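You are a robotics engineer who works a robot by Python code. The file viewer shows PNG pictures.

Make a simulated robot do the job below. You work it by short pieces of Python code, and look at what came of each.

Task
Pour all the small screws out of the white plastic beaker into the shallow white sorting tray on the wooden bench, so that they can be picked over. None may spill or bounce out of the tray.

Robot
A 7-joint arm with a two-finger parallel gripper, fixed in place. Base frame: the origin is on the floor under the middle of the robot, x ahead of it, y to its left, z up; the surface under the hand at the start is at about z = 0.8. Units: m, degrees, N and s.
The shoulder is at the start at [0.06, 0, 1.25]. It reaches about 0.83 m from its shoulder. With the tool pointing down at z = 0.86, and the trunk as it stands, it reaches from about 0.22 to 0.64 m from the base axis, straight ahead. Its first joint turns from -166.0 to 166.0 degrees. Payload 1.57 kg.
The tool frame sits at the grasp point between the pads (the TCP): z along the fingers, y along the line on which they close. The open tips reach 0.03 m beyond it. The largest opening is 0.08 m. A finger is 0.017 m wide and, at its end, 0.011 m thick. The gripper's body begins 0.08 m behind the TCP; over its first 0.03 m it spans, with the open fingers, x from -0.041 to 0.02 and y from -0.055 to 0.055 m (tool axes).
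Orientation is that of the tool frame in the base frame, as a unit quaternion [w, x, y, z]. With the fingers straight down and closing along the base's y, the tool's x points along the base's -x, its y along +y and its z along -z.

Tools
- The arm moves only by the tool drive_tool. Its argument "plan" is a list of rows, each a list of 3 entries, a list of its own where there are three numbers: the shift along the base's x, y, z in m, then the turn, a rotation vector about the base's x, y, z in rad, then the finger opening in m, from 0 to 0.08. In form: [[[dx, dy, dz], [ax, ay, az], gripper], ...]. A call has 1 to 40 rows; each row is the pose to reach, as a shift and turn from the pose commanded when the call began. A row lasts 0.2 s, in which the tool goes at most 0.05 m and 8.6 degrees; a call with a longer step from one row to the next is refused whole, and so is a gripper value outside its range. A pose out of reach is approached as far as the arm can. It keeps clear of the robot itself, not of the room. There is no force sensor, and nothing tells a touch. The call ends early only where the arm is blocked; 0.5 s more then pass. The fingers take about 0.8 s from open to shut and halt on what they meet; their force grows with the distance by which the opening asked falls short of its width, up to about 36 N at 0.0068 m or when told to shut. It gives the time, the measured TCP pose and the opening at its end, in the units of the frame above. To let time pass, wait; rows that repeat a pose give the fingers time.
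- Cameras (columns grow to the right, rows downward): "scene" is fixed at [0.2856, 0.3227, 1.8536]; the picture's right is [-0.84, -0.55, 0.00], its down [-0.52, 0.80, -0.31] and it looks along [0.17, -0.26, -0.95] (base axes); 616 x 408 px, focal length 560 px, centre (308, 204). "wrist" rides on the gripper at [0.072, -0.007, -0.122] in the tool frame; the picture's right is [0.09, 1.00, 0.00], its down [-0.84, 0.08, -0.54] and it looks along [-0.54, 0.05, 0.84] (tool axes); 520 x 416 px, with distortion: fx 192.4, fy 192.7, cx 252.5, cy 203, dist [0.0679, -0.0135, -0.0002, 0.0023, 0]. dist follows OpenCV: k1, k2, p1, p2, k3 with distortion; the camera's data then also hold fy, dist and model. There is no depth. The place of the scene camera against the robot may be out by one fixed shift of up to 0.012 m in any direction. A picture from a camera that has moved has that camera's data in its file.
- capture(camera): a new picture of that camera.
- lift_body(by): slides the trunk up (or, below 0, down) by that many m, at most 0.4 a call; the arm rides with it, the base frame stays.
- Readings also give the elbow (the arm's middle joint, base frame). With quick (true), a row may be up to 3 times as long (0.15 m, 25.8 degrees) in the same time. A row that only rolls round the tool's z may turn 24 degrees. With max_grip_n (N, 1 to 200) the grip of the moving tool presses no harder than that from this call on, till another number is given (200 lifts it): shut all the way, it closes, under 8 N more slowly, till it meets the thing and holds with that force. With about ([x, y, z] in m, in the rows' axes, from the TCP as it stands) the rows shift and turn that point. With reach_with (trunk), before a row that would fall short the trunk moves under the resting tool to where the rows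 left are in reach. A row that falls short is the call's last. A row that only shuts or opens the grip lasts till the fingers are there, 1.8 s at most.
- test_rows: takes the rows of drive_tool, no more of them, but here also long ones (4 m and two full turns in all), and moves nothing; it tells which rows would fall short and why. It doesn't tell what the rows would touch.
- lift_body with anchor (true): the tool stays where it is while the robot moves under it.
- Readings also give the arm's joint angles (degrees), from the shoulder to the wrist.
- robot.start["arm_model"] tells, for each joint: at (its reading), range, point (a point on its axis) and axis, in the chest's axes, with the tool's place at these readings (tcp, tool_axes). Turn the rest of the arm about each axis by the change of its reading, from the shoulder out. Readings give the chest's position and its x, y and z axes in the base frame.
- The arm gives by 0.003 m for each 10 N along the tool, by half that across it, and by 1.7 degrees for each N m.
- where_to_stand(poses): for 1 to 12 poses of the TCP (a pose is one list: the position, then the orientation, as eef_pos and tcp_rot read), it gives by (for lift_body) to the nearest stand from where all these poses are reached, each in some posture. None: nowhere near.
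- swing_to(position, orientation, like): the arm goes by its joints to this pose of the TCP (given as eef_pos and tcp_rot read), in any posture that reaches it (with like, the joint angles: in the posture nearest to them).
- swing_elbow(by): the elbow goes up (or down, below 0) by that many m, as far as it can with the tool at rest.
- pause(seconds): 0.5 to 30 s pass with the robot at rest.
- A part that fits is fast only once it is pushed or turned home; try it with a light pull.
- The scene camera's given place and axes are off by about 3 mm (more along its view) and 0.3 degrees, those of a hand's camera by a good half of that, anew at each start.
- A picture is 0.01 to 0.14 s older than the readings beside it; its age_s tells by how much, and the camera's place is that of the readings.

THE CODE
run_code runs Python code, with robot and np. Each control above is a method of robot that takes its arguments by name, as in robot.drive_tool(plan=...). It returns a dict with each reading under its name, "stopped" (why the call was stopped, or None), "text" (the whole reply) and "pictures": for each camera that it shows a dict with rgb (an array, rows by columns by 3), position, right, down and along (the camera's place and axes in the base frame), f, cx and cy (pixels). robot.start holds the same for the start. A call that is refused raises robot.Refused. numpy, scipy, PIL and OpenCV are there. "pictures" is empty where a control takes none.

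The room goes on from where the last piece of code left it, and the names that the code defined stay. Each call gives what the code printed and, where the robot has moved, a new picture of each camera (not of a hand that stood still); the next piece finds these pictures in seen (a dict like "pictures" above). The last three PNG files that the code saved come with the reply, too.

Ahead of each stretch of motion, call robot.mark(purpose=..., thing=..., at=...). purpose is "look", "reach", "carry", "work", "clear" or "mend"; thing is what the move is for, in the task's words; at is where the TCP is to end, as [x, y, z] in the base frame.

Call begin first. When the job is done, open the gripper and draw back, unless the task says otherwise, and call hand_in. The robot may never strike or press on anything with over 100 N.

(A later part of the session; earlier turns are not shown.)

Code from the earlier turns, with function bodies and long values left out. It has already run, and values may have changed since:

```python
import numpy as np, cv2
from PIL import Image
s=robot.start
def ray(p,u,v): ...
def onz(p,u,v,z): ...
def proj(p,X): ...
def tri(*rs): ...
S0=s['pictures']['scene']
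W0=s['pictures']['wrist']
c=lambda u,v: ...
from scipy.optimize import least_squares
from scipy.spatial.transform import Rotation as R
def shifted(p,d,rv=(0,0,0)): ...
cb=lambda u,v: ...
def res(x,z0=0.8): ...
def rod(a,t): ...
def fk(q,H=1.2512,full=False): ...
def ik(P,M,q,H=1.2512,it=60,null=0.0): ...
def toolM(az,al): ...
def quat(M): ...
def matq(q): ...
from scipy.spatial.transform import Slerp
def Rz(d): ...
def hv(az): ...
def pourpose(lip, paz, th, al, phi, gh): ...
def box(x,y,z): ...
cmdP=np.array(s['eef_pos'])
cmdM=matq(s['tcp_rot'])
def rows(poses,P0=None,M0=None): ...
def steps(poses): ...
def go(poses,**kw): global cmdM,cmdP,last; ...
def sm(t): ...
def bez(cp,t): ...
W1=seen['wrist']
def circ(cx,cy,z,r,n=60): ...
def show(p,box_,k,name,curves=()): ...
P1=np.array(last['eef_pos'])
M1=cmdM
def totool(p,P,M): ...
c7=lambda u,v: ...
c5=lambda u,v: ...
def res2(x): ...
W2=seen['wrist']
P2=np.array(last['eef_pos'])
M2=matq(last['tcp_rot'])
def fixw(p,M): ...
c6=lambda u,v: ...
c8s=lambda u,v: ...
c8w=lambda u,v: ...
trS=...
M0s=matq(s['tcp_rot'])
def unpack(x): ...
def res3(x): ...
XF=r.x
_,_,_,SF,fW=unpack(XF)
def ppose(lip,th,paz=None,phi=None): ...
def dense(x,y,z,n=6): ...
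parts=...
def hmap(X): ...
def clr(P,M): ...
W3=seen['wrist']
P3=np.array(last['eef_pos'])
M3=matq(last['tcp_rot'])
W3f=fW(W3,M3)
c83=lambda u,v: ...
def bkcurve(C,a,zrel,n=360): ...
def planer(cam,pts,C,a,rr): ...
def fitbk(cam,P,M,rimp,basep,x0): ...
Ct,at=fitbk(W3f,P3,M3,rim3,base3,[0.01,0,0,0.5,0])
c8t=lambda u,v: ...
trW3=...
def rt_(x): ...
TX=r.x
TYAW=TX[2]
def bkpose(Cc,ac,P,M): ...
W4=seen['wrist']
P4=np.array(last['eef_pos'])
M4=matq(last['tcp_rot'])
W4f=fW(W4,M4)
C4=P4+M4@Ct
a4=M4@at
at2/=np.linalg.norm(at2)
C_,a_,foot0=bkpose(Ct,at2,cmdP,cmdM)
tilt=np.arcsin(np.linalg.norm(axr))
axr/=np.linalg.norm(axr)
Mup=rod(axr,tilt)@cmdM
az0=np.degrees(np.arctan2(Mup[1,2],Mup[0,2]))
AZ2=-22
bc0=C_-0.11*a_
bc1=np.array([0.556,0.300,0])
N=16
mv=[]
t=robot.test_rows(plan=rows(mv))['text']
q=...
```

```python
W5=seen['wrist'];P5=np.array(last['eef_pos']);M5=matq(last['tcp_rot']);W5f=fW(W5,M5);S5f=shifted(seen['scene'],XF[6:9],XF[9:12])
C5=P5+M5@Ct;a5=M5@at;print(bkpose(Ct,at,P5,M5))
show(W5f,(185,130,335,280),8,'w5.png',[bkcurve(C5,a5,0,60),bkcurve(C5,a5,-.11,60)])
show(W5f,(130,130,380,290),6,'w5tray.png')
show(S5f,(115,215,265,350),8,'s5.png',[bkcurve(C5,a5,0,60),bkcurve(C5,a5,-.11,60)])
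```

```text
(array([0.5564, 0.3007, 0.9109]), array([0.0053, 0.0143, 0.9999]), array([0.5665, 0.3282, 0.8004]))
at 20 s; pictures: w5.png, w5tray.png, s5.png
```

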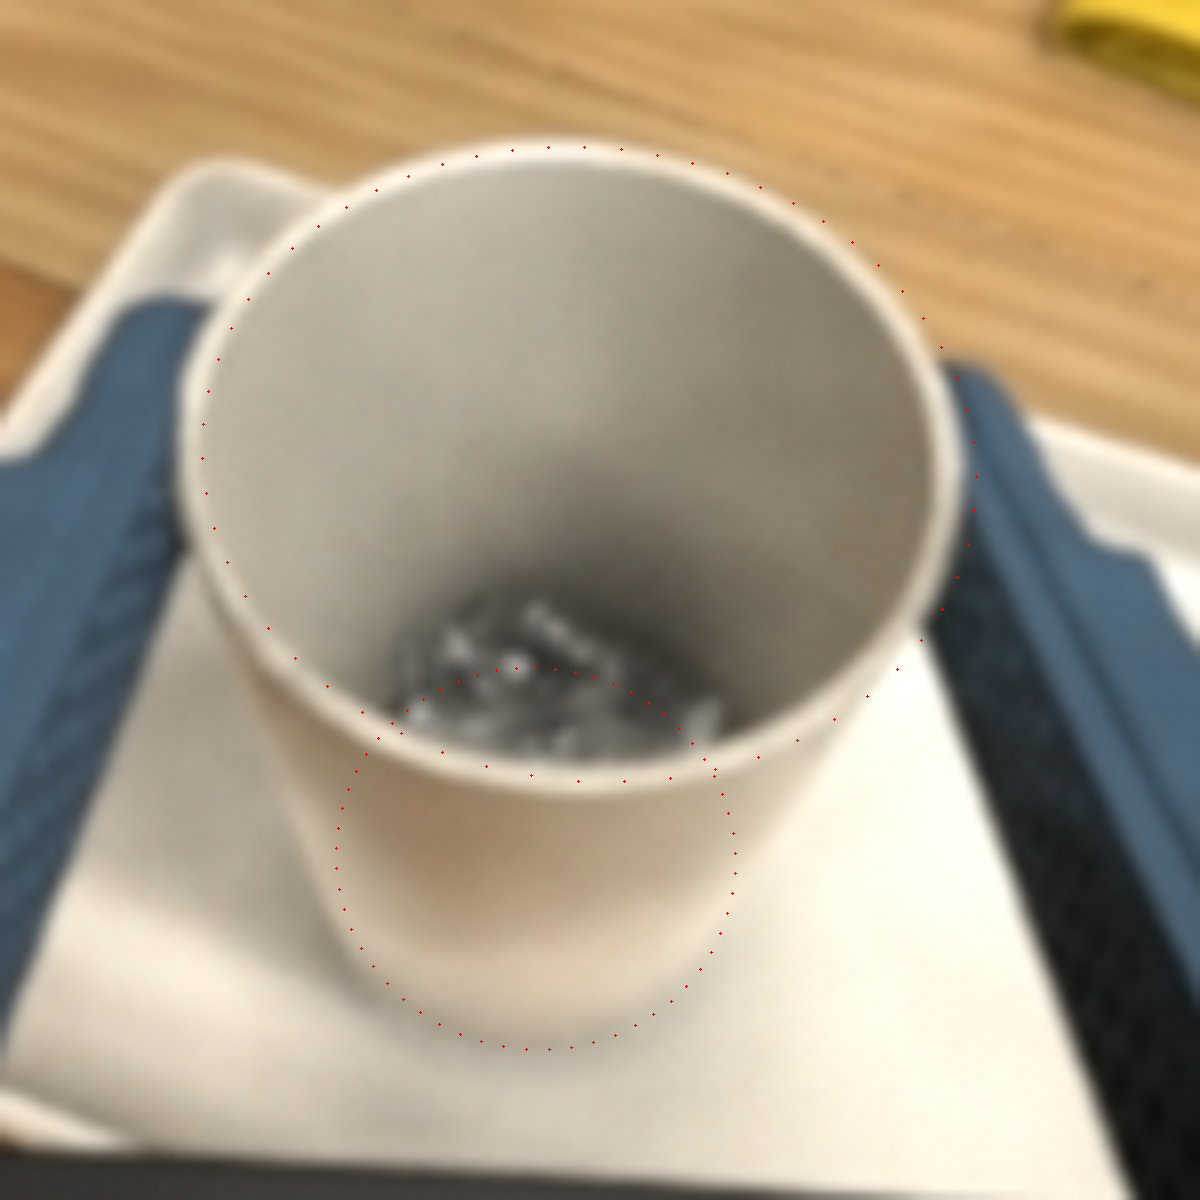

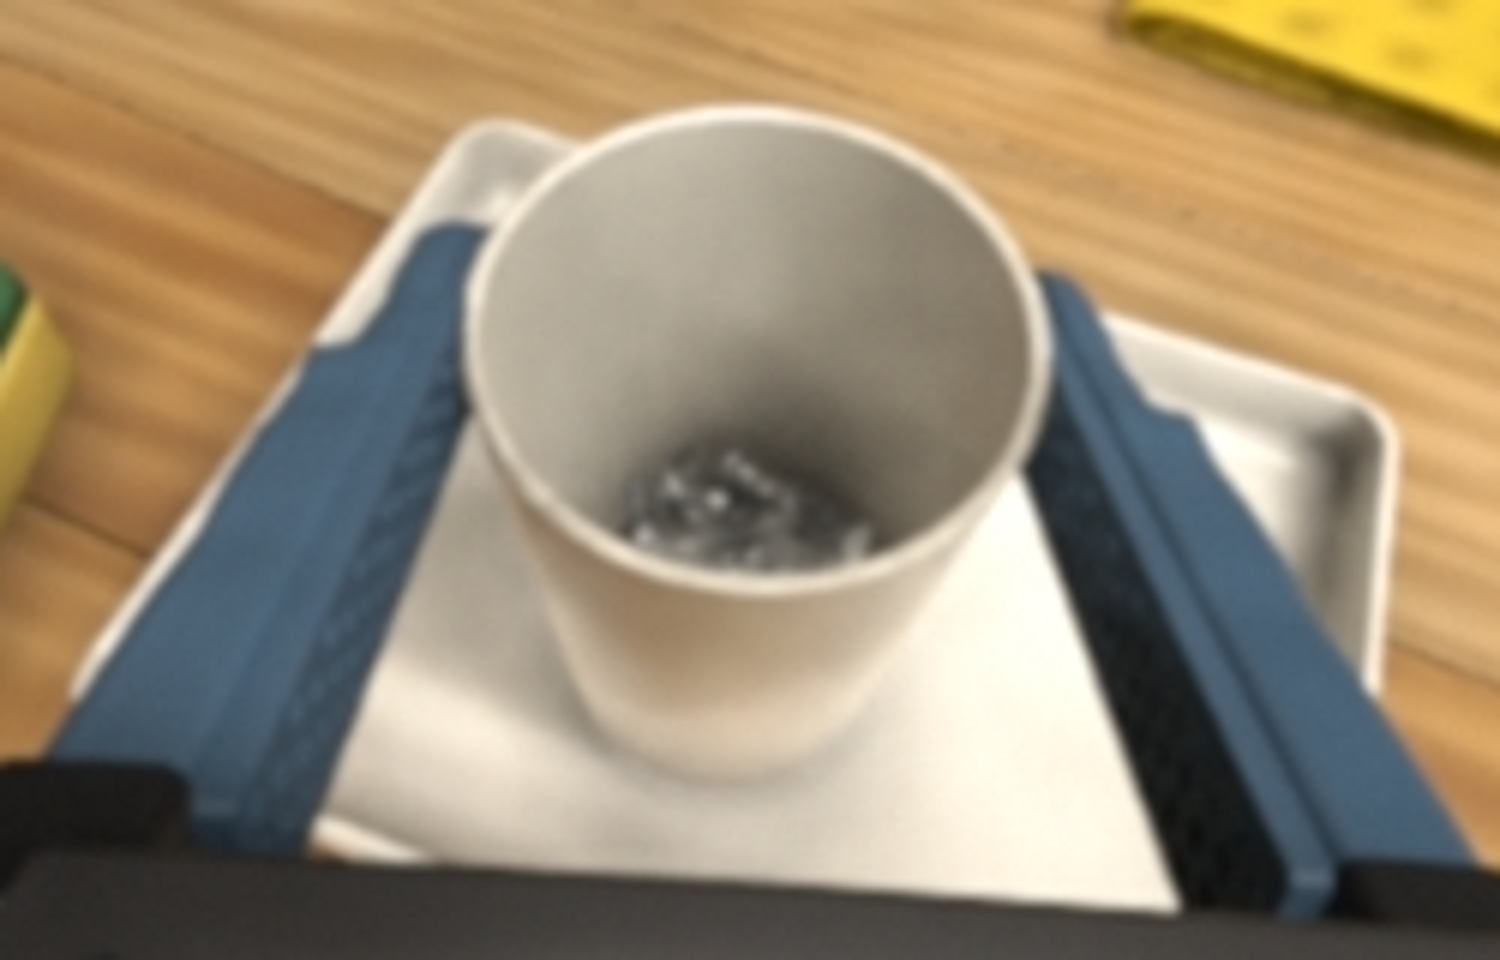

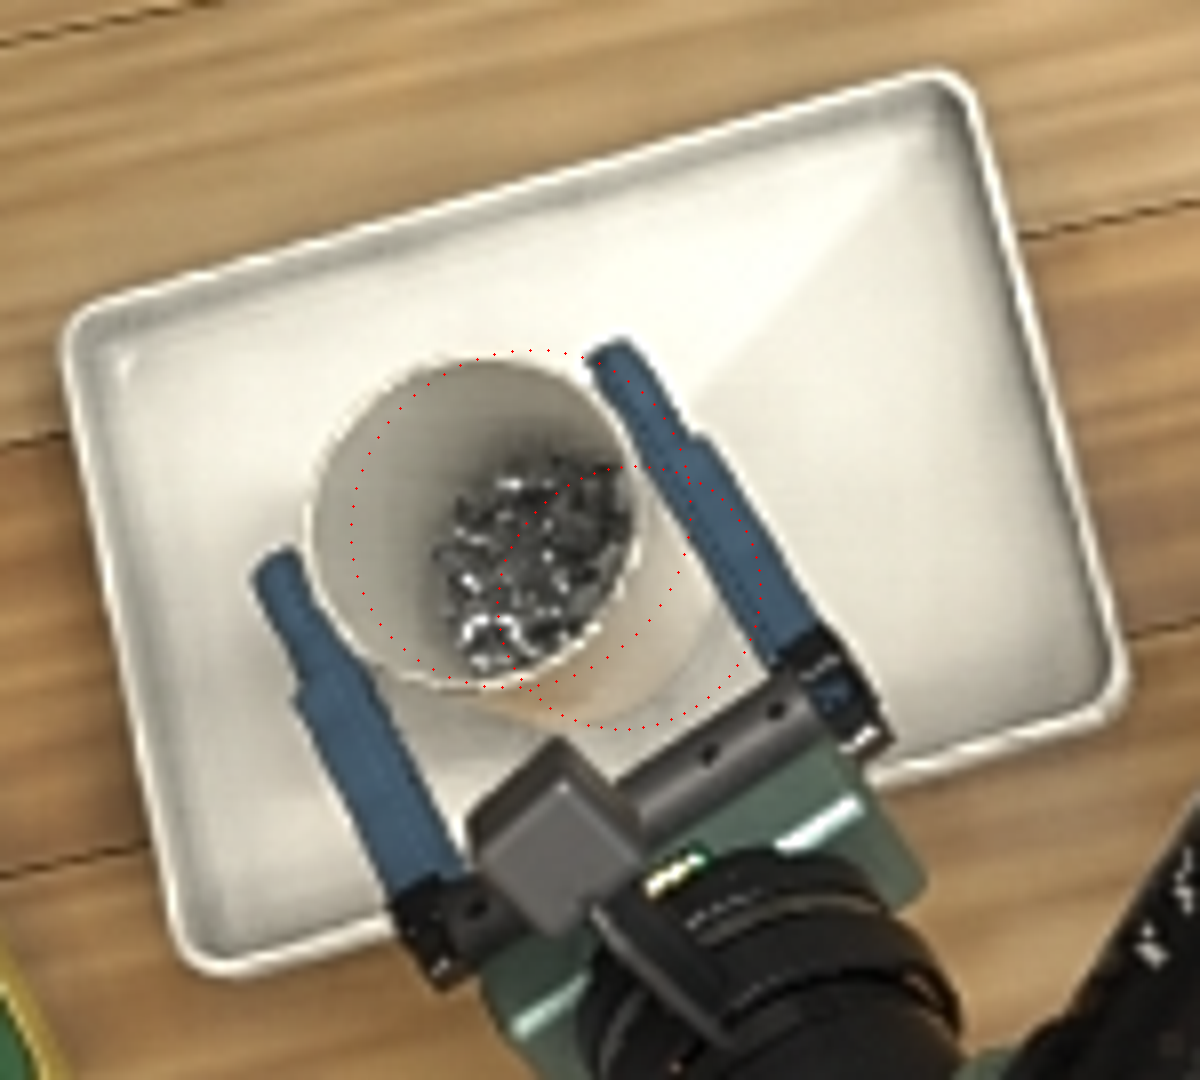

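```python
for nm,W,P,M in(('0',W0,np.array(s['eef_pos']),M0s),('1',W1,P1,M1),('2',W2,P2,M2),('3',W3,P3,M3),('4',W4,P4,M4),('5',W5,P5,M5)):
    w=totool(W,P,M);print(nm,w['position'],w['right'],w['along'])
def dark(p,u,v,r=4):
    g=p['rgb'].astype(float).mean(2);u,v=int(round(u)),int(round(v));w=g[v-r:v+r+1,u-r:u+r+1];w=np.clip(np.median(w)-w-0.3*(np.median(w)-w.min()),0,None)
    yy,xx=np.mgrid[v-r:v+r+1,u-r:u+r+1];return (w*xx).sum()/w.sum(),(w*yy).sum()/w.sum()
sc={'a':[(W3f,81,105),(W4f,69,154),(W5f,188,93)],'b':[(W3f,121,170),(W4f,96,213),(W5f,157,121)],'c':[(W5f,109,161),(fW(W0,M0s),378,231)]}
for k,l in sc.items():
    pts=[dark(*x) for x in l];X,e=tri(*[ray(x[0],*p_) for x,p_ in zip(l,pts)]);print(k,np.round(pts,1).tolist(),X,np.array(e))
for a in((163,624),(174,770),(186,924)):print(onz(S0,*dark(S0,*c(*a)),0.797))
c64=lambda u,v:(145+(u+.5)/6-.5,90+(v+.5)/6-.5);c65=lambda u,v:(130+(u+.5)/6-.5,130+(v+.5)/6-.5);c85=lambda u,v:(115+(u+.5)/8-.5,215+(v+.5)/8-.5)
trW4={0:[(130,618),(280,530),(640,308),(900,140)],1:[(1030,165),(1200,490),(1360,790)],2:[(1330,920),(1020,1040),(850,1105)],3:[(100,720),(265,1040)]}
trW5={0:[(555,138),(1130,325),(1320,385)],1:[(1390,470),(1378,660)],2:[(335,830),(400,850)],3:[(445,160),(350,300),(100,655)]}
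trS5={0:[(150,290),(520,185),(880,82)],1:[(990,140),(1050,390),(1110,610)],2:[(280,958),(370,932),(920,765),(1060,726)],3:[(76,420),(125,670),(168,890)]}
def rt2(x,views):
    tx,ty,ya,z,L,Wd=x;u=hv(ya);v=hv(ya-90);r=[]
    for cam,tr,cc,sg in views:
        for k,pts in tr.items():
            for p_ in pts:
                d=onz(cam,*cc(*p_),z)-[tx,ty,0];r.append([d@v-Wd/2,-d@u-L/2,-d@v-Wd/2,d@u-L/2][k]/sg)
    return r
r=least_squares(rt2,[.57,.28,48,.82,.222,.16],args=([(W3f,trW3,c,.001),(W4f,trW4,c64,.001),(W5f,trW5,c65,.001)],));print('wrist',r.x,np.round(r.fun,1));TXW=r.x
for nm,tr,cc in(('now',trS5,c85),('start',trS,c8s)):
    r=least_squares(lambda x:rt2(np.r_[x[:3],0.82,x[3:]],[(S0,tr,cc,.001)]),[.57,.28,48,.222,.16]);print('raw scene',nm,r.x,np.round(r.fun,1))
for sg,a in((-1,(265,555)),(1,(608,343))):
    X=P5+M5@np.array([0,sg*0.04,0.028]);print(X,onz(S0,*c85(*a),X[2])-X)
```

```text
0 [ 0.0733 -0.0048 -0.1208] [0.0946 0.9955 0.0011] [-0.5401  0.0504  0.8401]
1 [ 0.0718 -0.0059 -0.1239] [0.0922 0.9958 0.0007] [-0.5366  0.049   0.8424]
2 [ 0.0732 -0.0057 -0.1218] [ 0.0895  0.996  -0.0021] [-0.5419  0.0505  0.839 ]
3 [ 0.0715 -0.0056 -0.1232] [0.0947 0.9955 0.0005] [-0.5392  0.0508  0.8408]
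4 [ 0.0713 -0.0051 -0.1222] [ 0.0909  0.9959 -0.0013] [-0.5382  0.0502  0.8413]
5 [ 0.0725 -0.0072 -0.1243] [0.0914 0.9959 0.0002] [-0.5412  0.0495  0.8395]
a [[80.5, 105.2], [68.8, 153.8], [188.3, 92.6]] [0.8709 0.3158 0.8003] [0.0023 0.0005 0.0024]
b [[120.8, 170.4], [96.1, 212.8], [154.7, 122.2]] [0.8012 0.3859 0.8003] [0.0024 0.0006 0.0026]
c [[108.6, 161.1], [378.4, 230.9]] [0.7393 0.4598 0.7939] [0.0033 0.0033]
[0.8922 0.3126 0.797 ]
[0.8206 0.3838 0.797 ]
[0.7491 0.4549 0.797 ]
wrist [ 0.5623  0.2852 49.8326  0.8246  0.2161  0.1557] [-5.  -1.3  0.8 -0.9  0.5 -0.3  1.4  1.2  0.1  1.7  2.8  2.   1.2  1.4
  0.1 -0.4 -1.5 -0.6 -1.  -1.7  1.3  1.8 -0.  -0.8 -1.   1.   1.5  0.8
 -0.1 -1.8 -1.8 -1.2]
raw scene now [ 0.5782  0.2819 49.6324  0.2209  0.1605] [-0.2 -0.1  0.2  1.  -0.6 -0.4  0.2  0.3 -0.5  0.  -0.1 -0.   0.1]
raw scene start [ 0.5785  0.2397 48.4468  0.2196  0.1607] [-0.3  0.5 -0.2  0.3 -0.2 -0.2  0.3  0.  -0.3 -0.3  0.1  0.2]
[0.5893 0.3315 0.8974] [ 0.0188 -0.0005  0.    ]
[0.5585 0.2577 0.8961] [ 0.0162 -0.0041  0.    ]
at 20 s; pictures: none, as the robot has not moved
```

```python
TR=np.array([TXW[0],TXW[1],0]);TYAW=TXW[2];TL=0.217;TW=0.157;u_=hv(TYAW);v_=hv(TYAW-90);ZB=0.800;ZF=0.803;ZR=0.825
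AL=16;M6=toolM(AZ2,AL);G2=np.r_[(cmdP+0.003*hv(AZ2))[:2],0.857]
sl=Slerp([0,1],R.from_matrix([cmdM,M6]));N=8
mv=[(cmdP.copy(),cmdM.copy(),0.08)]+[(cmdP+(G2-cmdP)*sm(i/N),sl(sm(i/N)).as_matrix(),0.08) for i in range(1,N+1)]
t=robot.test_rows(plan=rows(mv))['text'];print(steps(mv),t,G2,clr(G2,M6))
if 'every row' in t:
    robot.mark(purpose="mend",thing="white plastic beaker",at=[float(x) for x in G2])
    go(mv)
```

```text
(np.float64(0.009529060392199707), np.float64(1.9288123241870385)) every row is in reach [0.553  0.3023 0.857 ] {'beaker': -0.005, 'fing': 0.036, 'body': 0.015, 'cam': 0.14, 'wrist': 0.05}
t: 22.4
eef_pos: [0.5522, 0.3016, 0.8567]
tcp_rot: [0.117, 0.785, -0.152, 0.588]
finger_gap: 0.0803
joint angles: [-33.4, 65.8, -126.2, 39.6, 29.6, -85.7, -48.5]
elbow: [0.2698, 0.1648, 1.1126]
joints allow a turn about the tool's z of: [240.0, -130.0]
trunk travel left (down, up): [-0.625, 0.365]
chest position: [-0.0003, -0.0004, 1.2505]
chest axes: [[1.0, 0.0, 0.0], [0.0, 1.0, 0.0], [0.0, 0.0, 1.0]] 
stopped: None
err [-0.0008 -0.0007 -0.0003] [-0.1593  0.3612 -0.1303]
at 22 s; pictures: scene, wrist
```

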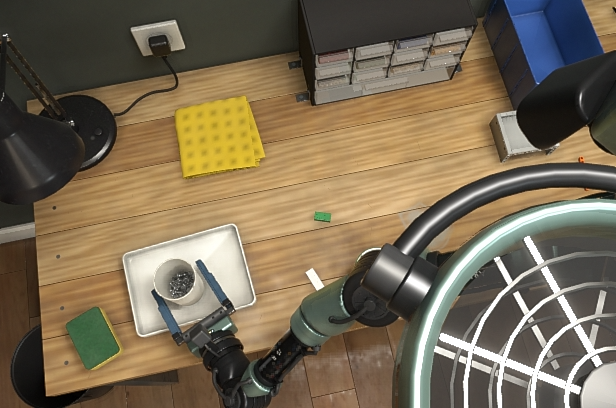

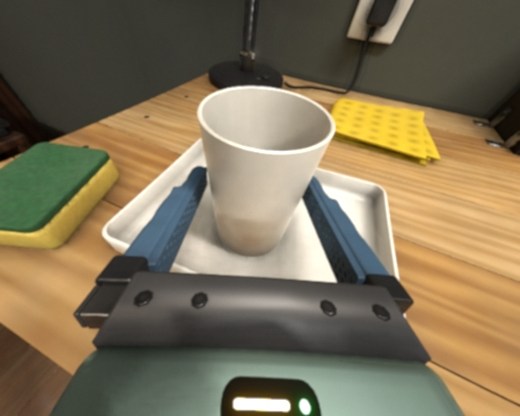

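```python
W6=seen['wrist'];P6=np.array(last['eef_pos']);M6m=matq(last['tcp_rot'])
robot.mark(purpose="mend",thing="white plastic beaker",at=[float(x) for x in G2])
go([(G2,M6,0.0),(G2,M6,0.0)],max_grip_n=200)
W6b=last['pictures'].get('wrist')
up=G2+[0,0,0.032]
robot.mark(purpose="carry",thing="white plastic beaker",at=[float(x) for x in up])
go([(G2+(up-G2)*sm(i/6),M6,0.0) for i in range(1,7)])
W7=robot.capture(camera='wrist')['pictures']['wrist']
ims=[Image.fromarray(w['rgb']).crop((180,70,350,280)).resize((680,840),Image.BICUBIC) for w in ([W6b if W6b else W6,W7])]
o=Image.new('RGB',(1360,840));o.paste(ims[0],(0,0));o.paste(ims[1],(680,0));o.save('cmp.png');print(W6b is not None)
```

```text
t: 23.4
eef_pos: [0.5526, 0.3018, 0.8568]
tcp_rot: [0.117, 0.784, -0.152, 0.59]
finger_gap: 0.0652
joint angles: [-33.5, 65.8, -126.1, 39.3, 29.6, -85.6, -48.6]
elbow: [0.2698, 0.1648, 1.1126]
joints allow a turn about the tool's z of: [240.0, -130.0]
trunk travel left (down, up): [-0.625, 0.365]
chest position: [-0.0003, -0.0004, 1.2505]
chest axes: [[1.0, 0.0, 0.0], [0.0, 1.0, 0.0], [0.0, 0.0, 1.0]] 
stopped: None
err [-0.0004 -0.0005 -0.0002] [-0.2073  0.1136 -0.1214]
t: 24.9
eef_pos: [0.5532, 0.3015, 0.8879]
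tcp_rot: [0.117, 0.784, -0.152, 0.59]
finger_gap: 0.0652
joint angles: [-27.6, 70.5, -123.4, 51.2, 26.7, -91.7, -49.9]
elbow: [0.2974, 0.1524, 1.132]
joints allow a turn about the tool's z of: [250.0, -130.0]
trunk travel left (down, up): [-0.625, 0.365]
chest position: [0.0003, 0.0018, 1.2481]
chest axes: [[1.0, 0.0, -0.0001], [0.0, 1.0, -0.0001], [0.0001, 0.0001, 1.0]] 
stopped: None
err [ 0.0002 -0.0008 -0.0011] [-0.2073  0.1136 -0.1214]
False
at 25 s; pictures: scene, wrist, cmp.png
```

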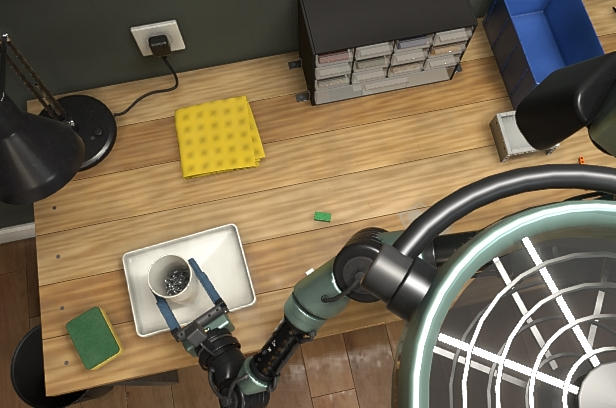

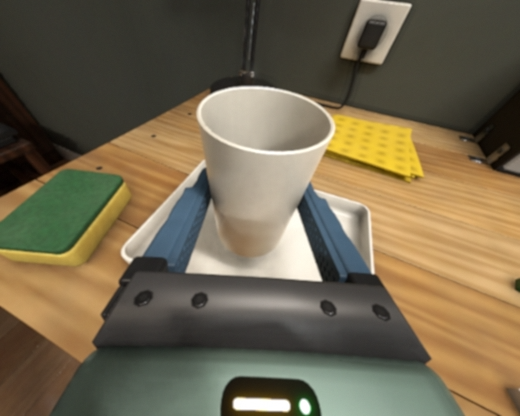

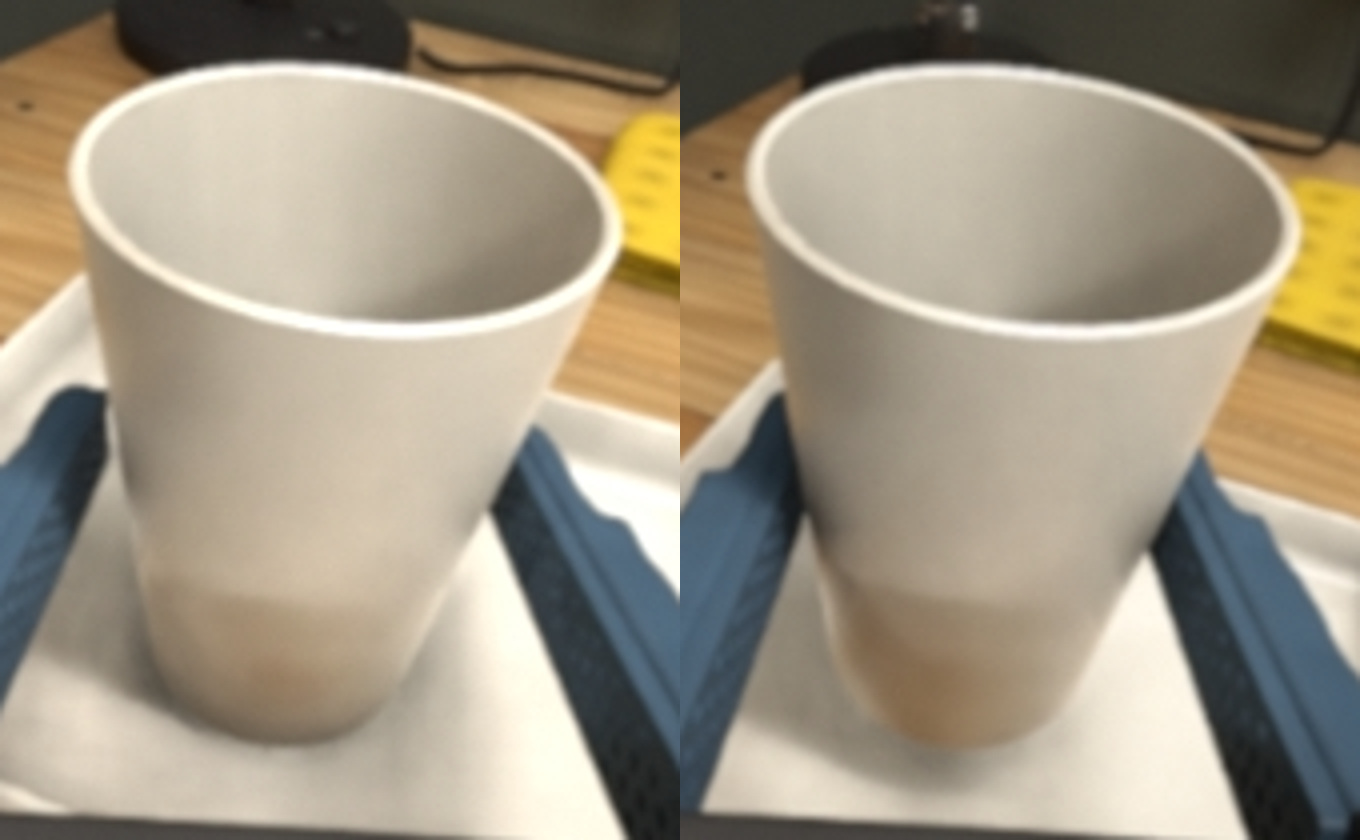

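```python
camT=dict(W0);camT.update(position=np.array([0.0723,-0.0057,-0.1227]),right=np.array([0.0922,0.9957,0.0]),along=np.array([-0.5396,0.0501,0.8405]));camT['down']=np.cross(camT['along'],camT['right'])
camT=shifted(camT,XF[:3],XF[3:6])
c4=lambda u,v:(180+(u-680+.5)/4-.5,70+(v+.5)/4-.5)
rim7=[c4(*x) for x in [(747,175),(775,113),(860,75),(970,61),(1120,80),(1240,135),(1301,225),(1270,290),(1190,328),(1090,339),(950,320),(840,275),(775,225)]]
base7=[c4(*x) for x in [(850,690),(895,733),(960,750),(1020,738),(1065,700)]]
RT=0.0354;RB=0.0302;HB=0.1075
def f(x):
    C=x[:3];a=np.array([np.cos(x[3]),np.sin(x[4]),-np.sin(x[3])]);a/=np.linalg.norm(a)
    return np.r_[planer(camT,rim7,C,a,RT+.0003),planer(camT,base7,C-HB*a,a,RB)]/.0005
r=least_squares(f,[0.05,0,-0.015,0.28,0]);print(r.x[:3],np.degrees(r.x[3:]),np.round(r.fun,1))
Mu=toolM(0,AL);cu=Mu@r.x[:3];print('rim centre rel TCP upright',cu)
UP=float(cu[2]);FW=float(cu[0]);DN=HB-UP
parts['beaker']=np.vstack([circ(FW,0,z,RB+(RT-RB)*(z+DN)/(UP+DN),48) for z in np.linspace(-DN,UP,23)])@Mu
parts['fing']=np.vstack([dense((-.0085,.0085),(sg*.0326,sg*.0436),(0.03,0.0)) for sg in(1,-1)]+[dense((-.01,.01),(sg*.033,sg*.048),(0.005,-.075),10) for sg in (1,-1)])
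parts['body']=dense((-.041,.022),(-.056,.056),(-.075,-.15))
def minlip(xy,th,paz,phi,mg=0.007):
    P,M=ppose(np.r_[xy[:2],0.9],th,paz,phi);cl=clr(P,M);k=min(cl,key=cl.get);return 0.9-cl[k]+mg,k
for paz,phi in((-80,58),(-85,50),(-85,40),(-100,50),(-100,60),(-110,60)):
  for dv,du in((0.01,0),):
    q=np.array(last['joint angles']);print(paz,phi)
    for th in (20,40,60,75,85,90,95,100,110,120,130,140):
        xy=TR+dv*v_+du*u_-hv(paz)*np.interp(th,[0,60,100,130],[-0.03,0,0,0.025])
        z,k=minlip(xy,th,paz,phi);P,M=ppose(np.r_[xy[:2],z],th,paz,phi);q,e=ik(P,M,q);pts=fk(q,full=True)[2]
        print('  ',th,round(z-ZF,3),k,np.round(q),round(e,3),np.round(pts[3],2),np.round(pts[5],2))
```

```text
[ 0.055   0.001  -0.0119] [16.2424  0.3083] [ 0.1 -0.7 -1.9  0.1  2.1 -0.2 -1.8 -0.6  0.4  0.5 -0.  -0.7 -0.6 -0.1
  1.1  0.9  0.2 -1.4]
rim centre rel TCP upright [ 0.0038 -0.001   0.0562]
-80 58
   20 0.106 beaker [ -21.   72. -121.   58.   26.  -82.  -35.] 0.0 [0.31 0.13 1.14] [0.37 0.37 0.97]
   40 0.095 beaker [ -14.   75. -119.   69.   25.  -76.  -21.] 0.0 [0.33 0.09 1.16] [0.37 0.35 1.  ]
   60 0.078 beaker [  -6.   76. -117.   78.   19.  -67.   -6.] 0.0 [0.34 0.06 1.16] [0.37 0.32 1.02]
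   75 0.052 beaker [   2.   73. -117.   82.   10.  -58.    6.] 0.0 [0.34 0.02 1.15] [0.38 0.28 1.  ]
   85 0.033 beaker [   7.   69. -116.   83.    1.  -52.   15.] 0.0 [ 0.34 -0.01  1.13] [0.38 0.25 0.99]
   90 0.024 beaker [  10.   67. -116.   83.   -3.  -48.   19.] 0.0 [ 0.33 -0.02  1.12] [0.39 0.24 0.98]
   95 0.018 fing [  13.   65. -115.   83.   -8.  -45.   24.] 0.0 [ 0.33 -0.03  1.11] [0.39 0.23 0.97]
   100 0.013 fing [  15.   63. -115.   83.  -14.  -41.   28.] 0.0 [ 0.32 -0.04  1.1 ] [0.39 0.21 0.96]
   110 0.007 beaker [  20.   58. -112.   82.  -25.  -35.   38.] 0.0 [ 0.3  -0.06  1.08] [0.39 0.2  0.95]
   120 0.007 beaker [  25.   51. -108.   81.  -37.  -27.   48.] 0.0 [ 0.28 -0.07  1.06] [0.4  0.18 0.94]
   130 0.018 cam [  29.   44. -102.   81.  -50.  -19.   58.] 0.0 [ 0.25 -0.07  1.03] [0.4  0.17 0.93]
   140 0.035 cam [ 35.  33. -92.  82. -68.  -7.  68.] 0.0 [ 0.21 -0.07  1.  ] [0.4  0.15 0.93]
-85 50
   20 0.106 beaker [ -35.   69. -118.   33.   39.  -81.  -41.] 0.0 [0.27 0.18 1.13] [0.39 0.41 0.98]
   40 0.094 beaker [ -22.   75. -116.   55.   38.  -77.  -24.] 0.0 [0.32 0.13 1.16] [0.39 0.39 1.02]
   60 0.075 beaker [ -12.   77. -114.   69.   33.  -69.   -9.] 0.0 [0.34 0.08 1.17] [0.39 0.35 1.03]
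   75 0.051 beaker [  -3.   75. -114.   77.   25.  -60.    3.] 0.0 [0.35 0.04 1.16] [0.4  0.3  1.03]
   85 0.033 beaker [   3.   72. -114.   80.   17.  -53.   11.] 0.0 [0.34 0.01 1.15] [0.4  0.27 1.01]
   90 0.024 beaker [   6.   70. -114.   81.   12.  -50.   15.] 0.0 [ 0.34 -0.    1.14] [0.4  0.26 1.  ]
   95 0.018 fing [  10.   68. -113.   82.    8.  -46.   19.] 0.0 [ 0.34 -0.02  1.13] [0.4  0.24 1.  ]
   100 0.013 fing [  13.   66. -113.   83.    3.  -42.   23.] 0.0 [ 0.33 -0.03  1.12] [0.41 0.23 0.99]
   110 0.007 beaker [  18.   61. -110.   83.   -8.  -35.   31.] 0.0 [ 0.31 -0.05  1.1 ] [0.41 0.21 0.97]
   120 0.007 beaker [  23.   54. -107.   82.  -19.  -27.   38.] 0.0 [ 0.29 -0.07  1.07] [0.41 0.19 0.96]
   130 0.01 cam [  28.   46. -101.   81.  -31.  -18.   44.] 0.0 [ 0.26 -0.07  1.04] [0.41 0.17 0.94]
   140 0.028 cam [ 34.  37. -94.  82. -39.  -8.  48.] 0.0 [ 0.23 -0.08  1.01] [0.41 0.15 0.94]
-85 40
   20 0.106 beaker [ -40.   68. -114.   20.   45.  -83.  -45.] 0.018 [0.25 0.2  1.13] [0.4  0.42 0.99]
   40 0.094 beaker [ -29.   74. -111.   40.   48.  -78.  -32.] 0.0 [0.3  0.16 1.16] [0.42 0.41 1.03]
   60 0.075 beaker [ -14.   77. -109.   61.   45.  -70.  -17.] 0.0 [0.33 0.1  1.17] [0.42 0.36 1.06]
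   75 0.052 beaker [  -3.   76. -108.   72.   39.  -60.   -7.] 0.0 [0.35 0.05 1.17] [0.43 0.31 1.05]
   85 0.033 beaker [   3.   73. -108.   77.   33.  -52.   -2.] 0.0 [0.34 0.01 1.15] [0.43 0.28 1.04]
   90 0.024 beaker [   7.   71. -108.   78.   30.  -47.    1.] 0.0 [ 0.34 -0.    1.14] [0.43 0.26 1.03]
   95 0.016 fing [  10.   69. -108.   80.   27.  -43.    3.] 0.0 [ 0.34 -0.02  1.13] [0.43 0.24 1.02]
   100 0.011 fing [  14.   67. -107.   81.   24.  -39.    5.] 0.0 [ 0.33 -0.04  1.12] [0.43 0.23 1.01]
   110 0.007 beaker [  19.   62. -106.   82.   18.  -30.    9.] 0.0 [ 0.32 -0.06  1.1 ] [0.43 0.2  1.  ]
   120 0.007 beaker [  24.   57. -104.   81.   13.  -21.   12.] 0.0 [ 0.3  -0.07  1.08] [0.44 0.18 0.98]
   130 0.007 beaker [  27.   51. -101.   79.   10.  -10.   13.] 0.0 [ 0.28 -0.08  1.06] [0.44 0.16 0.96]
   140 0.02 cam [ 32.  48. -99.  78.  10.  -1.  14.] 0.0 [ 0.26 -0.09  1.05] [0.44 0.13 0.95]
-100 50
   20 0.106 beaker [ -40.   68. -112.   20.   42.  -86.  -40.] 0.038 [0.25 0.2  1.13] [0.41 0.42 0.99]
   40 0.086 beaker [ -40.   70. -111.   19.   48.  -75.  -30.] 0.01 [0.25 0.2  1.14] [0.42 0.42 1.01]
   60 0.069 beaker [ -24.   74. -112.   47.   42.  -71.   -7.] 0.0 [0.31 0.14 1.16] [0.42 0.39 1.03]
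   75 0.049 beaker [ -13.   75. -113.   63.   33.  -66.   10.] 0.0 [0.33 0.09 1.16] [0.41 0.35 1.02]
   85 0.031 beaker [  -7.   73. -114.   70.   24.  -62.   21.] 0.0 [0.34 0.06 1.15] [0.41 0.32 1.01]
   90 0.023 fing [  -4.   72. -114.   72.   19.  -60.   26.] 0.0 [0.34 0.04 1.15] [0.4 0.3 1. ]
   95 0.018 fing [  -0.   71. -114.   75.   13.  -58.   31.] 0.0 [0.34 0.03 1.14] [0.4  0.29 1.  ]
   100 0.013 fing [   3.   69. -114.   77.    8.  -56.   36.] 0.0 [0.34 0.01 1.13] [0.4  0.27 0.99]
   110 0.007 beaker [   7.   66. -114.   79.   -4.  -52.   46.] 0.0 [ 0.33 -0.01  1.12] [0.39 0.25 0.97]
   120 0.007 beaker [  12.   62. -113.   80.  -17.  -49.   57.] 0.0 [ 0.32 -0.03  1.1 ] [0.39 0.23 0.96]
   130 0.01 cam [  16.   57. -112.   80.  -30.  -45.   68.] 0.0 [ 0.3  -0.04  1.08] [0.39 0.22 0.94]
   140 0.028 cam [  22.   54. -111.   83.  -43.  -43.   79.] 0.0 [ 0.29 -0.06  1.06] [0.38 0.2  0.94]
-100 60
   20 0.106 beaker [ -41.   66. -116.   20.   40.  -80.  -40.] 0.013 [0.25 0.2  1.12] [0.4  0.41 0.97]
   40 0.086 beaker [ -34.   70. -116.   33.   39.  -76.  -22.] 0.0 [0.28 0.18 1.14] [0.4  0.41 0.99]
   60 0.071 beaker [ -22.   74. -116.   54.   31.  -73.   -0.] 0.0 [0.31 0.13 1.15] [0.39 0.38 1.  ]
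   75 0.05 beaker [ -13.   73. -117.   65.   21.  -69.   16.] 0.0 [0.33 0.09 1.15] [0.39 0.34 1.  ]
   85 0.032 beaker [  -9.   71. -117.   69.   12.  -67.   27.] 0.0 [0.33 0.07 1.14] [0.38 0.32 0.98]
   90 0.023 beaker [  -6.   70. -118.   71.    7.  -65.   33.] 0.0 [0.33 0.06 1.13] [0.38 0.31 0.97]
   95 0.018 fing [  -4.   69. -118.   73.    2.  -64.   38.] 0.0 [0.33 0.04 1.13] [0.38 0.29 0.97]
   100 0.013 fing [  -1.   67. -118.   74.   -3.  -63.   44.] 0.0 [0.33 0.03 1.12] [0.38 0.28 0.96]
   110 0.007 beaker [   2.   65. -118.   75.  -12.  -61.   55.] 0.0 [0.33 0.02 1.11] [0.37 0.27 0.94]
   120 0.007 beaker [   5.   62. -118.   75.  -22.  -60.   66.] 0.0 [0.32 0.   1.1 ] [0.37 0.25 0.93]
   130 0.02 cam [   8.   61. -117.   77.  -31.  -60.   76.] 0.0 [ 0.32 -0.01  1.09] [0.37 0.24 0.93]
   140 0.036 cam [  13.   59. -118.   80.  -40.  -61.   86.] 0.0 [ 0.31 -0.03  1.09] [0.37 0.22 0.93]
-110 60
   20 0.106 beaker [ -40.   67. -112.   20.   39.  -87.  -38.] 0.044 [0.25 0.2  1.13] [0.41 0.41 0.99]
   40 0.086 beaker [ -39.   68. -111.   20.   41.  -77.  -23.] 0.022 [0.25 0.2  1.13] [0.41 0.42 1.  ]
   60 0.075 beaker [ -32.   71. -111.   33.   37.  -73.   -4.] 0.0 [0.28 0.17 1.14] [0.41 0.41 1.01]
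   75 0.052 beaker [ -21.   72. -113.   51.   27.  -72.   16.] 0.0 [0.31 0.13 1.14] [0.4  0.37 1.  ]
   85 0.033 beaker [ -16.   70. -115.   58.   19.  -71.   29.] 0.0 [0.32 0.1  1.14] [0.39 0.35 0.98]
   90 0.024 beaker [ -14.   69. -115.   61.   14.  -70.   35.] 0.0 [0.32 0.09 1.13] [0.39 0.34 0.97]
   95 0.018 fing [ -11.   68. -116.   64.   10.  -70.   41.] 0.0 [0.32 0.08 1.13] [0.38 0.33 0.97]
   100 0.013 fing [  -9.   67. -116.   66.    5.  -70.   46.] 0.0 [0.32 0.07 1.12] [0.38 0.31 0.96]
   110 0.007 beaker [  -6.   65. -117.   68.   -4.  -69.   57.] 0.0 [0.32 0.06 1.11] [0.37 0.3  0.94]
   120 0.007 beaker [  -4.   63. -117.   69.  -13.  -69.   68.] 0.0 [0.32 0.04 1.1 ] [0.37 0.29 0.93]
   130 0.018 cam [  -1.   62. -117.   71.  -21.  -70.   78.] 0.0 [0.32 0.03 1.1 ] [0.37 0.28 0.93]
   140 0.036 cam [   4.   61. -118.   75.  -29.  -73.   87.] 0.0 [0.32 0.01 1.09] [0.36 0.26 0.93]
at 25 s; pictures: none, as the robot has not moved
```

```python
from scipy.interpolate import PchipInterpolator as PC
PAZ=-90;PHI=52;p=hv(PAZ);L0=TR+0.010*v_
phi0=AZ2-PAZ
lip0=cmdP+FW*hv(AZ2)+RT*p+[0,0,UP];print(lip0)
hz=PC([0,20,40,60,75,85,90,95,100,110,120,130,140],[lip0[2]-ZF,0.128,0.107,0.081,0.055,0.035,0.026,0.020,0.015,0.012,0.014,0.018,0.03])
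back=PC([0,60,98,115,130,140],[0,0,0,0.012,0.026,0.03])
def pour(th):
    w=sm(np.clip(th/70,0,1));xy=lip0*(1-w)+(L0-p*float(back(th)))*w
    return ppose(np.r_[xy[:2],ZF+float(hz(th))],th,PAZ,phi0+(PHI-phi0)*w)+(0.0,)
print(pour(0)[0]-cmdP)
N=18;mv=[pour(76*sm(i/N)) for i in range(1,N+1)]
rest=[pour(x) for x in range(80,141,5)]
t=robot.test_rows(plan=rows(mv+rest))['text'];print(steps(mv),t)
q=np.array(last['joint angles']);mn=1
for i,(P,M,g) in enumerate(mv+rest):
    q,e=ik(P,M,q);cl=clr(P,M);mn=min(mn,min(cl.values()))
    if i%2 or i>=N:print(np.round(q),round(e,4),np.round(P,3),list(cl.values()))
if 'every row' in t and mn>=0.007:
    robot.mark(purpose="work",thing="small screws in the white plastic beaker",at=[float(x) for x in mv[-1][0]])
    go(mv)
    w=robot.capture(camera='wrist')['pictures']['wrist'];show(w,(150,40,390,280),5,'w8.png')
```

```text
[0.5565 0.2655 0.9452]
[0. 0. 0.]
(np.float64(0.005597320488049637), np.float64(6.6654240873939)) every row is in reach
[ -27.   71. -123.   52.   26.  -91.  -47.] 0.0 [0.553 0.305 0.889] [0.034, 0.068, 0.045, 0.173, 0.083]
[ -26.   72. -122.   54.   27.  -89.  -42.] 0.0 [0.554 0.312 0.89 ] [0.031, 0.062, 0.055, 0.176, 0.086]
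[ -25.   73. -120.   55.   29.  -87.  -34.] 0.0 [0.556 0.322 0.891] [0.029, 0.055, 0.068, 0.167, 0.092]
[ -23.   74. -118.   56.   31.  -83.  -26.] 0.0 [0.559 0.332 0.891] [0.02, 0.047, 0.071, 0.16, 0.103]
[ -20.   75. -115.   59.   33.  -79.  -18.] 0.0 [0.563 0.341 0.891] [0.017, 0.04, 0.077, 0.153, 0.117]
[ -15.   76. -113.   64.   32.  -73.   -9.] 0.0 [0.566 0.345 0.89 ] [0.017, 0.035, 0.083, 0.147, 0.13]
[ -10.   76. -112.   70.   29.  -68.   -2.] 0.0 [0.567 0.345 0.886] [0.015, 0.03, 0.071, 0.147, 0.136]
[  -6.   74. -112.   73.   25.  -65.    4.] 0.0 [0.567 0.343 0.881] [0.013, 0.025, 0.063, 0.145, 0.135]
[  -4.   74. -112.   75.   23.  -63.    6.] 0.0 [0.567 0.342 0.879] [0.013, 0.023, 0.06, 0.141, 0.115]
[  -2.   73. -112.   76.   19.  -61.   10.] 0.0 [0.567 0.341 0.875] [0.012, 0.02, 0.054, 0.126, 0.106]
[   1.   71. -112.   78.   15.  -58.   14.] 0.0 [0.567 0.338 0.871] [0.012, 0.014, 0.046, 0.101, 0.094]
[   4.   69. -112.   79.   10.  -55.   19.] 0.0 [0.567 0.335 0.867] [0.012, 0.01, 0.038, 0.081, 0.083]
[   7.   67. -112.   81.    5.  -52.   23.] 0.0 [0.567 0.331 0.865] [0.015, 0.009, 0.037, 0.069, 0.078]
[  10.   65. -112.   82.   -0.  -49.   28.] 0.0 [0.567 0.328 0.865] [0.015, 0.009, 0.033, 0.058, 0.071]
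[  13.   63. -112.   83.   -5.  -46.   32.] 0.0 [0.567 0.326 0.867] [0.013, 0.012, 0.033, 0.049, 0.066]
[  15.   61. -111.   83.  -11.  -43.   36.] 0.0 [0.567 0.326 0.87 ] [0.012, 0.016, 0.033, 0.04, 0.077]
[  18.   59. -110.   83.  -16.  -40.   40.] 0.0 [0.567 0.326 0.874] [0.013, 0.022, 0.034, 0.033, 0.073]
[  20.   56. -108.   83.  -22.  -37.   45.] 0.0 [0.567 0.325 0.878] [0.014, 0.028, 0.034, 0.026, 0.068]
[  22.   53. -106.   83.  -29.  -33.   50.] 0.0 [0.567 0.325 0.882] [0.016, 0.035, 0.03, 0.019, 0.064]
[  25.   49. -104.   82.  -36.  -30.   55.] 0.0 [0.567 0.324 0.886] [0.018, 0.042, 0.031, 0.013, 0.06]
[  27.   45. -102.   82.  -43.  -26.   60.] 0.0 [0.567 0.32  0.892] [0.023, 0.049, 0.035, 0.009, 0.058]
[ 30.  40. -99.  82. -52. -21.  65.] 0.0 [0.567 0.316 0.9  ] [0.03, 0.057, 0.041, 0.008, 0.058]
t: 28.8
eef_pos: [0.5674, 0.3421, 0.8788]
tcp_rot: [-0.309, 0.717, -0.554, 0.29]
finger_gap: 0.0654
joint angles: [-1.5, 66.1, -102.5, 74.9, 15.9, -66.2, -2.5]
elbow: [0.3301, 0.0347, 1.1238]
joints allow a turn about the tool's z of: [220.0, -200.0]
trunk travel left (down, up): [-0.625, 0.365]
chest position: [-0.0002, 0.0001, 1.2515]
chest axes: [[1.0, 0.0, -0.0001], [0.0, 1.0, 0.0], [0.0001, 0.0, 1.0]] 
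stopped: None
err [ 0.0004 -0.0003 -0.0003] [-0.3176 -0.0415  0.0749]
at 29 s; pictures: scene, wrist, w8.png
```

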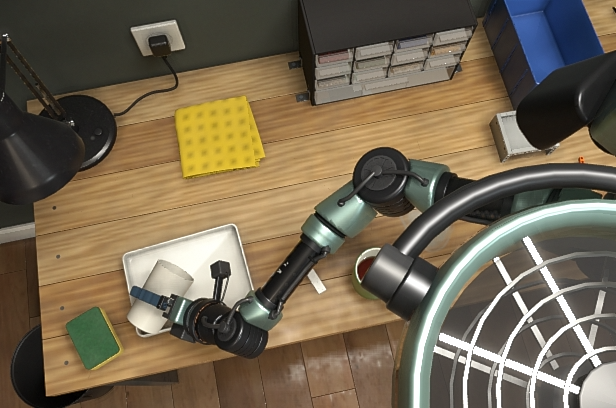

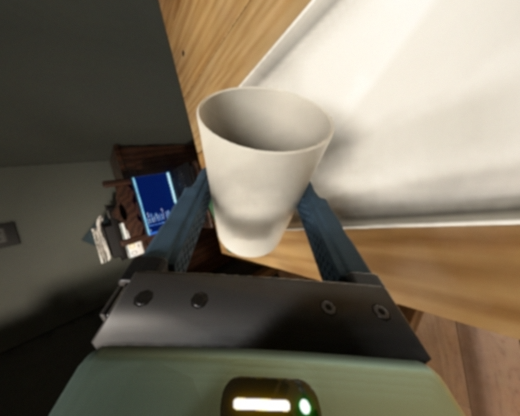

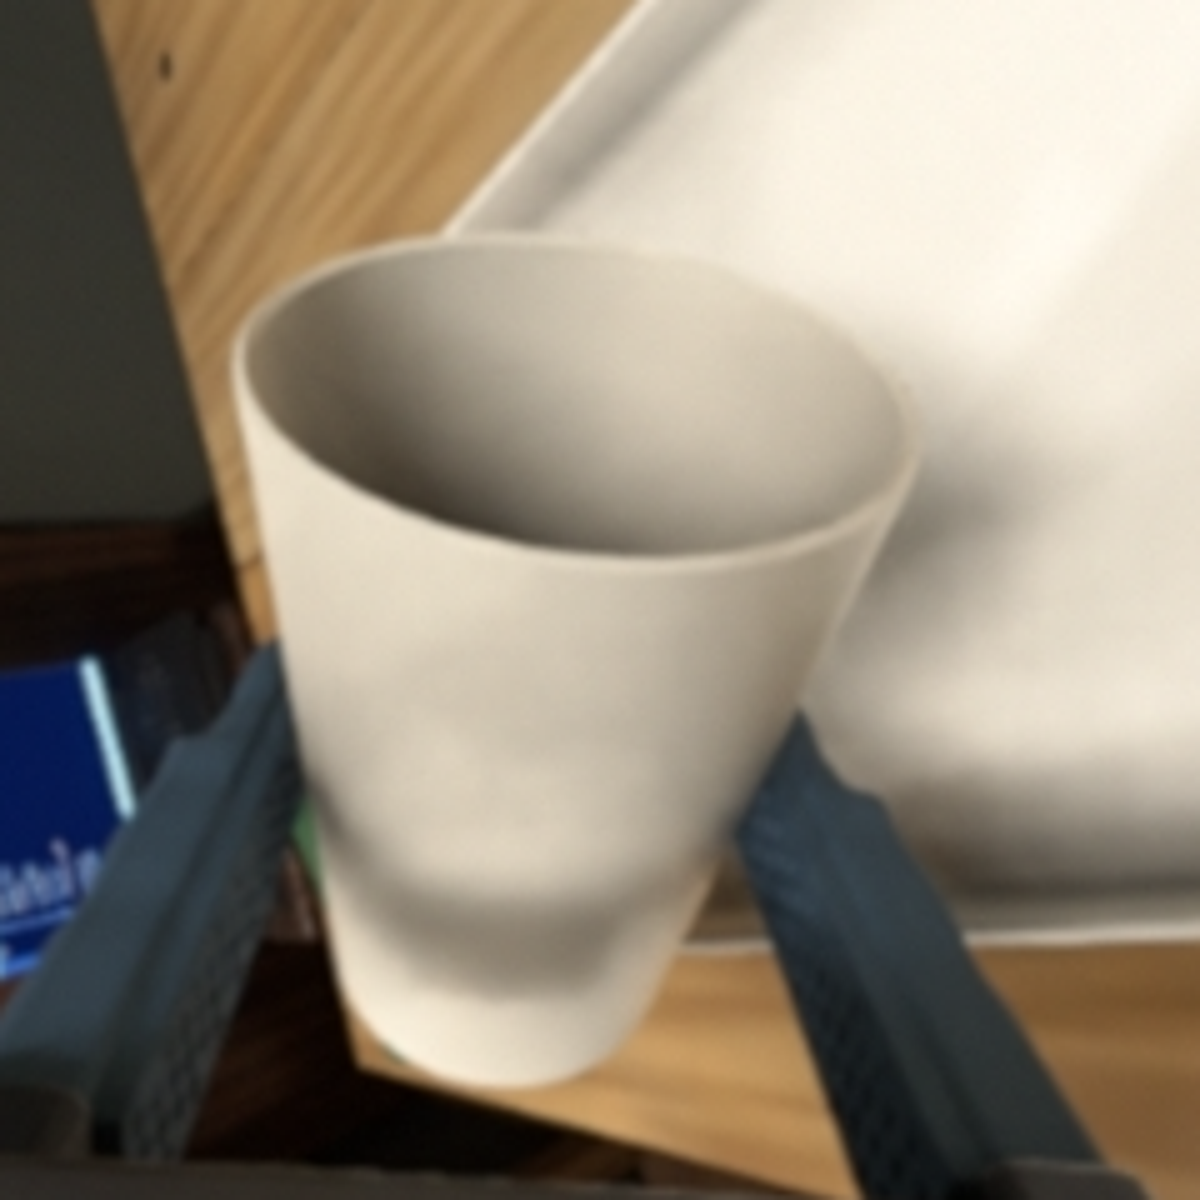

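```python
th=PC([0,2,10,24,26],[76,78.5,93,107,108])
mv=[pour(float(th(i))) for i in range(1,27)]
print(steps(mv))
robot.mark(purpose="work",thing="small screws in the white plastic beaker",at=[float(x) for x in mv[-1][0]])
go(mv)
w=robot.capture(camera='wrist')['pictures']['wrist'];show(w,(150,0,520,280),4,'w9.png')
sc_=robot.capture(camera='scene')['pictures']['scene'];show(sc_,(105,205,285,360),7,'s9.png')
```

```text
(np.float64(0.0021560385090463336), np.float64(2.0238563048281497))
t: 34.3
eef_pos: [0.5672, 0.3265, 0.8679]
tcp_rot: [0.495, -0.604, 0.612, -0.128]
finger_gap: 0.0653
joint angles: [17.4, 53.5, -102.4, 83.0, -9.1, -43.3, 21.0]
elbow: [0.2948, -0.042, 1.0669]
joints allow a turn about the tool's z of: [220.0, -250.0]
trunk travel left (down, up): [-0.625, 0.365]
chest position: [0.0005, -0.0005, 1.2496]
chest axes: [[1.0, 0.0, -0.0001], [0.0, 1.0, 0.0], [0.0001, 0.0, 1.0]] 
stopped: None
err [ 0.0002  0.0003 -0.0005] [-0.434  -0.2599 -0.0347]
at 35 s; pictures: scene, wrist, w9.png, s9.png
```

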